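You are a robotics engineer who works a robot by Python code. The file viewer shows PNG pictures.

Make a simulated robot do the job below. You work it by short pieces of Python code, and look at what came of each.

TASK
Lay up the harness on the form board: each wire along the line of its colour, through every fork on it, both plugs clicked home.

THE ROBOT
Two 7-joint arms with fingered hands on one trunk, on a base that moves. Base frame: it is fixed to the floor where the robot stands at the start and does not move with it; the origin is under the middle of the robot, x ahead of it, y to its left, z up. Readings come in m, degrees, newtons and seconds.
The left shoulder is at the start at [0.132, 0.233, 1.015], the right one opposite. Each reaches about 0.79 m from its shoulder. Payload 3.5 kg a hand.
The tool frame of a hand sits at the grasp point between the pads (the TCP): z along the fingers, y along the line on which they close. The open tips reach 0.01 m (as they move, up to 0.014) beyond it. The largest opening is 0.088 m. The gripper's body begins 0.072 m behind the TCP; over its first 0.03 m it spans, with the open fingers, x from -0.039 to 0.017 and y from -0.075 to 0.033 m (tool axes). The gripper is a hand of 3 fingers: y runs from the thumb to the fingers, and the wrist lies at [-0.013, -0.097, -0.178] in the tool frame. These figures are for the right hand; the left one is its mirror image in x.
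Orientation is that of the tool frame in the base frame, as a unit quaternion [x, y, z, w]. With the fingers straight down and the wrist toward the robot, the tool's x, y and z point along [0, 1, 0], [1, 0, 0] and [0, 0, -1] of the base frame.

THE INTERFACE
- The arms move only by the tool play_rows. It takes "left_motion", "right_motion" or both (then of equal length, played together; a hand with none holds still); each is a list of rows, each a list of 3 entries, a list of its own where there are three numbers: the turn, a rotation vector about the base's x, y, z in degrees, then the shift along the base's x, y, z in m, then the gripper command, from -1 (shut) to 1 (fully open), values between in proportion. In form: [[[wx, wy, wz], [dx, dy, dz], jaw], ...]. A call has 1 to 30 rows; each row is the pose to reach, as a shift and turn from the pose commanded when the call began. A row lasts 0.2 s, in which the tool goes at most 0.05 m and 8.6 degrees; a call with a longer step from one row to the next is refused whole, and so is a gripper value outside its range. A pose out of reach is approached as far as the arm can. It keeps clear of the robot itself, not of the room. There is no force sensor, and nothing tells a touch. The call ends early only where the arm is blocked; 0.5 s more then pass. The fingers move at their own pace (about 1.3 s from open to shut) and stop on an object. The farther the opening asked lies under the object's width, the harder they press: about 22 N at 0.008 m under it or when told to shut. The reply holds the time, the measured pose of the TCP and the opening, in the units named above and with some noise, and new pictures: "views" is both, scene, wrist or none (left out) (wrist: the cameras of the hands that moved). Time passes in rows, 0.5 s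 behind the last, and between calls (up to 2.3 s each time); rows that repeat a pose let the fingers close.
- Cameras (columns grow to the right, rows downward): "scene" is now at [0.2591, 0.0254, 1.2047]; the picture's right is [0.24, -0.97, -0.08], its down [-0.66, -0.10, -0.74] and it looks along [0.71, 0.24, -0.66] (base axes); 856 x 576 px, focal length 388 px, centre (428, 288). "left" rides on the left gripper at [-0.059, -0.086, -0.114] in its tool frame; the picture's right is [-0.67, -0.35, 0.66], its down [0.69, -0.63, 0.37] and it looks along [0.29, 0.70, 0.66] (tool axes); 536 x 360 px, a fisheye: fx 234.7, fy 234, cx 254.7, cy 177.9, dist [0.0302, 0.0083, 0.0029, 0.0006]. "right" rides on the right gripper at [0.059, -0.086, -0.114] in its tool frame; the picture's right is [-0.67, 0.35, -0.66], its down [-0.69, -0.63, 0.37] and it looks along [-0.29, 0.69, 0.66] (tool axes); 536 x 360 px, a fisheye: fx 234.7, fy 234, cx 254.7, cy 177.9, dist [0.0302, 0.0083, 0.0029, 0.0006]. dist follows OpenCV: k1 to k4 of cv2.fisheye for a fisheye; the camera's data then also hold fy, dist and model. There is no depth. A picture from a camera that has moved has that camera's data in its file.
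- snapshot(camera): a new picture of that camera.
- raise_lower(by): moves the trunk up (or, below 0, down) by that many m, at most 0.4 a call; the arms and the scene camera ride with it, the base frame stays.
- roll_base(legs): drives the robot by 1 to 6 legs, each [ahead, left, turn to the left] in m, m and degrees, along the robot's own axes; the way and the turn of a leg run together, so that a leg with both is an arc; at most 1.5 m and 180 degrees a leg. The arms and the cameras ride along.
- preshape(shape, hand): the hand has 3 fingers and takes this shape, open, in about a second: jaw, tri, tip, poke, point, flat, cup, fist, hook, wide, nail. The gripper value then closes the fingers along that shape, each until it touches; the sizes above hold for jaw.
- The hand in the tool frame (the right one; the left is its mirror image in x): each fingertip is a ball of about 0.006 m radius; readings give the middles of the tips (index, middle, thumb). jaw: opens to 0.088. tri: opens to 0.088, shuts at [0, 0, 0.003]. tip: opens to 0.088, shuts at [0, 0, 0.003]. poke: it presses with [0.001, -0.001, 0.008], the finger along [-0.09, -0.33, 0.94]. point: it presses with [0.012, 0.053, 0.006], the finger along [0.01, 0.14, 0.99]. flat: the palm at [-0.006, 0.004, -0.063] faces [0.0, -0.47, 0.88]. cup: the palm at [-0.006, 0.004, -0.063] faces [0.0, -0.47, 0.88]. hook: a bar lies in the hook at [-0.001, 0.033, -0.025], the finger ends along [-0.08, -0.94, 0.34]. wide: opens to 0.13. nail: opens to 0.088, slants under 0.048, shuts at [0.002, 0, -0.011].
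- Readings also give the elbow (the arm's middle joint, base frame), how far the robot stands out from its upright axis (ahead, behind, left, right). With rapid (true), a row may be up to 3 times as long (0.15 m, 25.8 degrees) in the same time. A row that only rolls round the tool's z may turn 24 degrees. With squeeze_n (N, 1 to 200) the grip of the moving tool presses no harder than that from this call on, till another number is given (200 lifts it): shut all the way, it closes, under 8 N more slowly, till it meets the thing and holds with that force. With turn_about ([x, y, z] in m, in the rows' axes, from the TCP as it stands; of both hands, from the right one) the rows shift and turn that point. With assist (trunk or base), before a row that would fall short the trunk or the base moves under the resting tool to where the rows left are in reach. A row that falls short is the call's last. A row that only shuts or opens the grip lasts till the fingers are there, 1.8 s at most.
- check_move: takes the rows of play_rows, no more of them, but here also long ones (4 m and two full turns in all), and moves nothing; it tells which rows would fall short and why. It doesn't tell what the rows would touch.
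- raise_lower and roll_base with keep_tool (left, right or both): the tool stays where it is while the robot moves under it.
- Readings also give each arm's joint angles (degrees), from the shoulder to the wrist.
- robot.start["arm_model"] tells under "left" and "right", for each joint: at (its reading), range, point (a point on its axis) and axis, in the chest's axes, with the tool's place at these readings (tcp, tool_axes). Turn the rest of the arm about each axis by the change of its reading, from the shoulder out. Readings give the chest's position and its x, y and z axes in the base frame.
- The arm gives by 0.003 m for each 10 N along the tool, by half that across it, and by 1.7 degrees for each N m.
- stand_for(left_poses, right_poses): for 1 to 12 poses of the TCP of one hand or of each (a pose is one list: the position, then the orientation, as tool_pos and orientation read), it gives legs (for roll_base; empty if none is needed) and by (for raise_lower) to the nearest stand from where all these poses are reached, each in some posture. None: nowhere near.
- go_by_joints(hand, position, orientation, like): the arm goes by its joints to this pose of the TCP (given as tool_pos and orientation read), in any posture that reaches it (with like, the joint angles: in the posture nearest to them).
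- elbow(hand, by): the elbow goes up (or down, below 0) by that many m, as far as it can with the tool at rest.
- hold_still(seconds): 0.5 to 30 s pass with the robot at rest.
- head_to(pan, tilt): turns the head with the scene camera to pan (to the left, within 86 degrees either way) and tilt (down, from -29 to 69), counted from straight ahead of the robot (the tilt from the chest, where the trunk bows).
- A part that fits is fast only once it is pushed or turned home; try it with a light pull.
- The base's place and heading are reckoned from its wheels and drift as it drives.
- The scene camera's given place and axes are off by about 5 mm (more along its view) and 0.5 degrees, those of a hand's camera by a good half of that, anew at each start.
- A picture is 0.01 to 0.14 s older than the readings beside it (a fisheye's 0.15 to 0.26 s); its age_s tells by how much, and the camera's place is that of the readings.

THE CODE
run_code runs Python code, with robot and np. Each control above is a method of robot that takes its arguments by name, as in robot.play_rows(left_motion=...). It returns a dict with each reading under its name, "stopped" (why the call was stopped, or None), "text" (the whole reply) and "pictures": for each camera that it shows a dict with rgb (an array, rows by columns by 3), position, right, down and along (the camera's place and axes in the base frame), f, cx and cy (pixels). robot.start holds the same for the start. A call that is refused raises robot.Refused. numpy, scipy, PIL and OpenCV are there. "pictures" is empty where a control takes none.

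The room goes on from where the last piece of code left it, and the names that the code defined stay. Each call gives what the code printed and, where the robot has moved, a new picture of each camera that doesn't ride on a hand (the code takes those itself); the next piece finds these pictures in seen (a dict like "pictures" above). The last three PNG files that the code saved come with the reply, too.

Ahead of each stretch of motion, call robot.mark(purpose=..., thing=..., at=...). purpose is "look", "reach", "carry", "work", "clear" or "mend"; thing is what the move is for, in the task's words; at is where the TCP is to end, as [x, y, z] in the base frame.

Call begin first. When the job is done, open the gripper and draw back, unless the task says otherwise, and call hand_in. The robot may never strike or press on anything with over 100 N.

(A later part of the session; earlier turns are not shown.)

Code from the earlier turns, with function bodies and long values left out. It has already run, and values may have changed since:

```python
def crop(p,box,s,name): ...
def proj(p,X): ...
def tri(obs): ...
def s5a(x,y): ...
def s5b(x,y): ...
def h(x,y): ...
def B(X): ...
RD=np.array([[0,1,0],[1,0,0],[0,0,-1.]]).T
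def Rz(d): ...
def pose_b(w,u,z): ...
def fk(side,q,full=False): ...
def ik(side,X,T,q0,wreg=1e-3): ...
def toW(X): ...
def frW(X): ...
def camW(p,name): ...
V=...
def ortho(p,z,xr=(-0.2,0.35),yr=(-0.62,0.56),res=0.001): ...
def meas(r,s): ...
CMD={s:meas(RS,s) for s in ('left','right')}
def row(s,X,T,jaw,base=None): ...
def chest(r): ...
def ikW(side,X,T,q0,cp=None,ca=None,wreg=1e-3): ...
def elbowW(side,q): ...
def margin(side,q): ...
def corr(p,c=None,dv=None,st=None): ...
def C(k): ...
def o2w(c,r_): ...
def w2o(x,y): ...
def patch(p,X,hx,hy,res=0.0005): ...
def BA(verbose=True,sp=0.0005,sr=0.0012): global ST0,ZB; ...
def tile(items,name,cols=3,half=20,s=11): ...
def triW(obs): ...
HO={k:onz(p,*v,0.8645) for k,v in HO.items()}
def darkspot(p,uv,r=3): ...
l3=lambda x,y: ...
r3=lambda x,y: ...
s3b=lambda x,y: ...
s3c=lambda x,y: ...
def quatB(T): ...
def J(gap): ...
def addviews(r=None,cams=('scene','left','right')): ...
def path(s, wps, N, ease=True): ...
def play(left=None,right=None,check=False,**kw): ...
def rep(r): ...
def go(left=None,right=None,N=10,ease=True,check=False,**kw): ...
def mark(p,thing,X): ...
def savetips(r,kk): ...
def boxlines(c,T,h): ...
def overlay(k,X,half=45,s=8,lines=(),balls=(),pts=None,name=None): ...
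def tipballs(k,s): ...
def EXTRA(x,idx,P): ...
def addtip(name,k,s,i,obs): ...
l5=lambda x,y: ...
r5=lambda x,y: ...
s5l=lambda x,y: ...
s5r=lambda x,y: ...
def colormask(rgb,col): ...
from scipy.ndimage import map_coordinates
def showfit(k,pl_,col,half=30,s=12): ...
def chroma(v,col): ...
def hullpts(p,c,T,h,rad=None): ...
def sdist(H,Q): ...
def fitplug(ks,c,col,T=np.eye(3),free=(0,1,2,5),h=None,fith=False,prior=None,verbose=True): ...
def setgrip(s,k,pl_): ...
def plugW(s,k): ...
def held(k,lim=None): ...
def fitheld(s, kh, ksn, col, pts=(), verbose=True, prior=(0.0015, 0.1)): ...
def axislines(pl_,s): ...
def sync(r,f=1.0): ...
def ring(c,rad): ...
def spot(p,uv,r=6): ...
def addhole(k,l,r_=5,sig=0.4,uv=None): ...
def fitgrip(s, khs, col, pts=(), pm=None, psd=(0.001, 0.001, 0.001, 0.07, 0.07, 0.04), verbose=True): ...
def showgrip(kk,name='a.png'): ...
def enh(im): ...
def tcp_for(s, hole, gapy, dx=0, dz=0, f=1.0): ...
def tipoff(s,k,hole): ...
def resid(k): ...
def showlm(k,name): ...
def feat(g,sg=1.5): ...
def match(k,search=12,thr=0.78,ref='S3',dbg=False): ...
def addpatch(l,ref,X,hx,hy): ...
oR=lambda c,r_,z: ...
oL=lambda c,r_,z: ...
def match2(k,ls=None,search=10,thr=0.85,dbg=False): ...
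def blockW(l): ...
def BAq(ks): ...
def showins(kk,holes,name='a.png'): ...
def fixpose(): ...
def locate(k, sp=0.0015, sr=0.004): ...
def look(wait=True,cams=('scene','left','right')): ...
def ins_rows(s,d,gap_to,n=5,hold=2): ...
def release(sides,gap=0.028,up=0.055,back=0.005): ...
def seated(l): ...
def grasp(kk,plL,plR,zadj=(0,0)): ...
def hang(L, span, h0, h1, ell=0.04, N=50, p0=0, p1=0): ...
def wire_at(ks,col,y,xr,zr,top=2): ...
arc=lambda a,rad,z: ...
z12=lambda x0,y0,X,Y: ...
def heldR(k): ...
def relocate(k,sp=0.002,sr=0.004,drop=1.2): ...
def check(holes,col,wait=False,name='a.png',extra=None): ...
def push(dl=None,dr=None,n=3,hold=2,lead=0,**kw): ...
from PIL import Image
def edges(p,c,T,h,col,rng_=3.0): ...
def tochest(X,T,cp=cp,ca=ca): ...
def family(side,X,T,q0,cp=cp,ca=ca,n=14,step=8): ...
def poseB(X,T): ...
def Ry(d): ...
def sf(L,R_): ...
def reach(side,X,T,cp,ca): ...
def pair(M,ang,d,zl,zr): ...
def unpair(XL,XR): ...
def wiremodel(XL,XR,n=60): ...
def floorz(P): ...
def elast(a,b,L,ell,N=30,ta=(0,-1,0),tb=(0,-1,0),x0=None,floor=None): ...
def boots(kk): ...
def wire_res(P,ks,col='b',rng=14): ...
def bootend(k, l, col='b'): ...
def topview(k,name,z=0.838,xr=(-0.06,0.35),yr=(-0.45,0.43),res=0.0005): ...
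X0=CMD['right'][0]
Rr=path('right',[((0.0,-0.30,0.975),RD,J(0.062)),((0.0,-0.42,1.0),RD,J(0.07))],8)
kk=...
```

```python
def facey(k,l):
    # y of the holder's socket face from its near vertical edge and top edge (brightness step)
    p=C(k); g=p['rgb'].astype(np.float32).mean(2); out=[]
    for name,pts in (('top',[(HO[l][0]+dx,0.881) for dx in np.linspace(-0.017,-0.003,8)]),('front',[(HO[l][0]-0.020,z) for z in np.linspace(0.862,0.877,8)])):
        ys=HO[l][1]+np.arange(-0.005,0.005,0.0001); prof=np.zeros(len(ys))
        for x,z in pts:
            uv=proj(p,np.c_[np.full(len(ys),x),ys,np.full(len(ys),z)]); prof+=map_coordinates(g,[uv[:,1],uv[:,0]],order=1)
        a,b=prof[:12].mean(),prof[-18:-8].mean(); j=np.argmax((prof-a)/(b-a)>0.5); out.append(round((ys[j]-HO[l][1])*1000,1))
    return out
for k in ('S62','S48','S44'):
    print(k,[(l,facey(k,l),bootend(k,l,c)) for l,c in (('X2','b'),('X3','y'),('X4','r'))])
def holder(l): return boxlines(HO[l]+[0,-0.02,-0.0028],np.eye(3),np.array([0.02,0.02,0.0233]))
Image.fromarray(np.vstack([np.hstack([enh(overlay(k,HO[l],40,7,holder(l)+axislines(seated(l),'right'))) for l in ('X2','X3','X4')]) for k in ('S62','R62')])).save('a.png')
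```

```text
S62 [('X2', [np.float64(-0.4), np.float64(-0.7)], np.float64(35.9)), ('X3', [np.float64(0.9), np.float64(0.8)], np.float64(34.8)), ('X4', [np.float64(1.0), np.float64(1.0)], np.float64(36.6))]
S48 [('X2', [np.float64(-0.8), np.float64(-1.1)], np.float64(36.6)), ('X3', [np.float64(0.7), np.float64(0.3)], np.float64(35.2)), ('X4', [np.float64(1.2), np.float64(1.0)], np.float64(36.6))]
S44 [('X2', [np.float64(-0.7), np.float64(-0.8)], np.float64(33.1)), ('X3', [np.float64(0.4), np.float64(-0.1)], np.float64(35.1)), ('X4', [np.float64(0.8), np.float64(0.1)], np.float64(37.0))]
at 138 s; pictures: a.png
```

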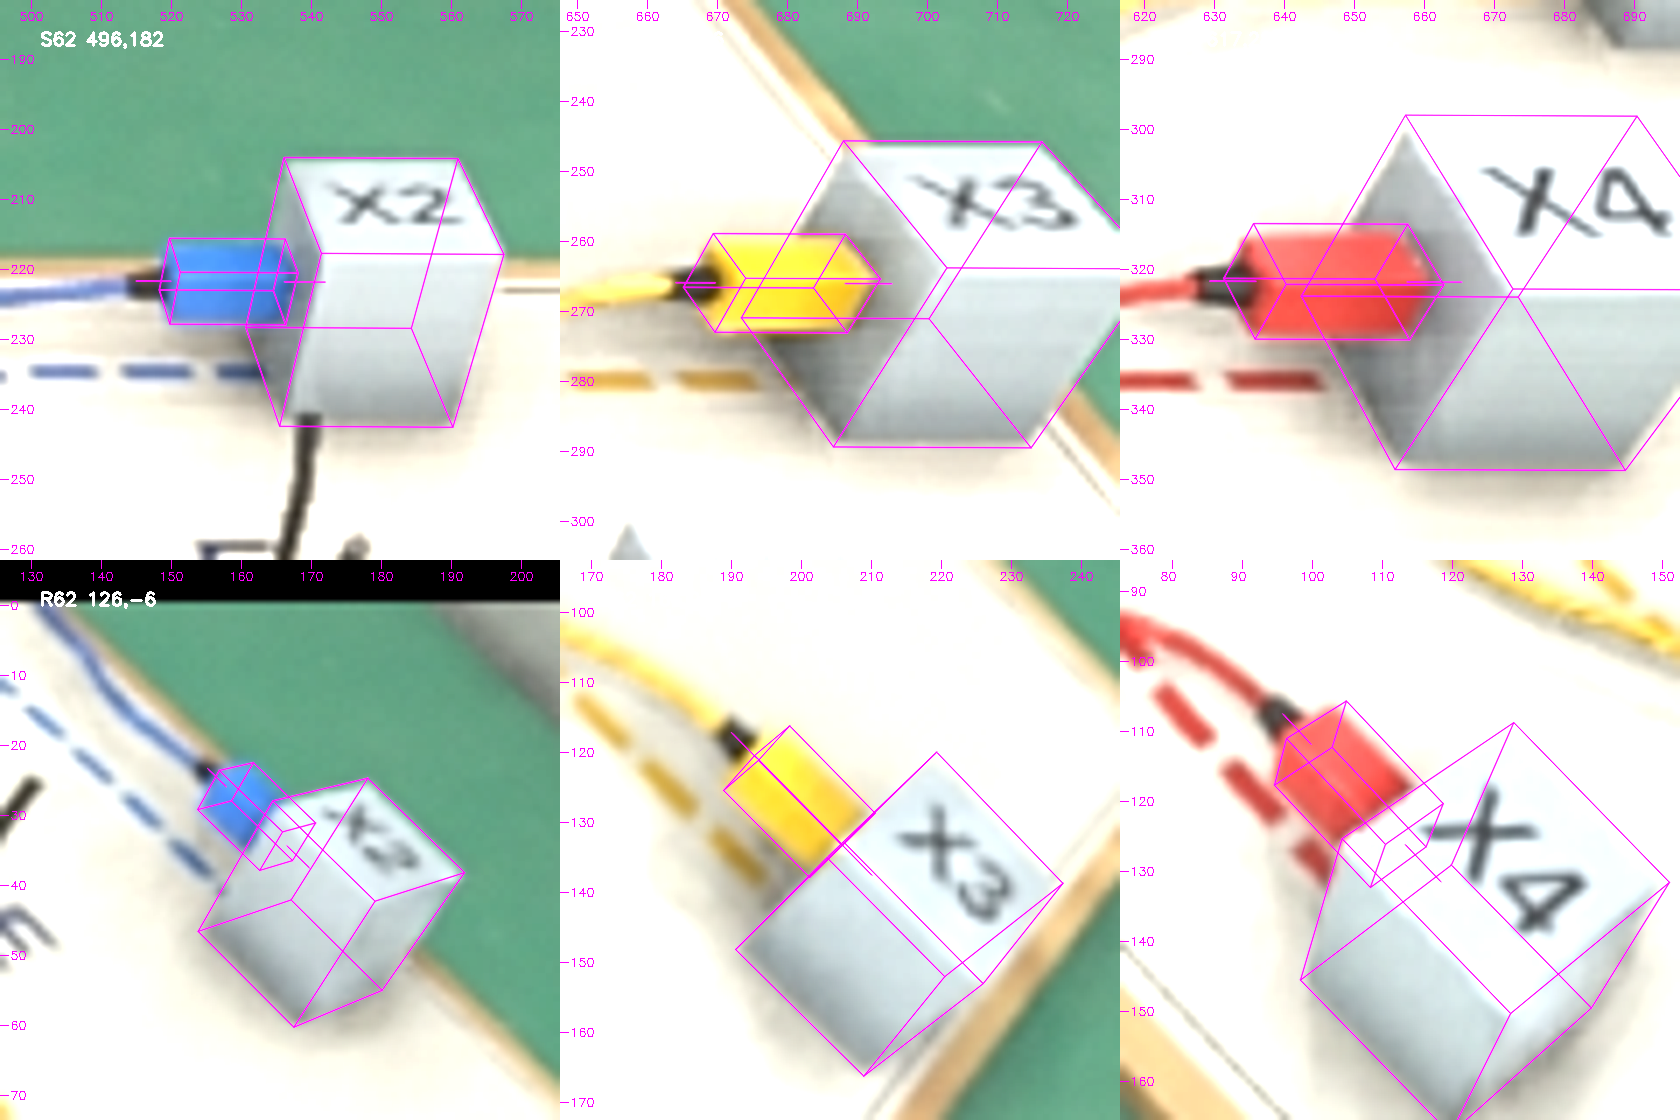

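Request:
hand_in()

```text
Handed in.
```

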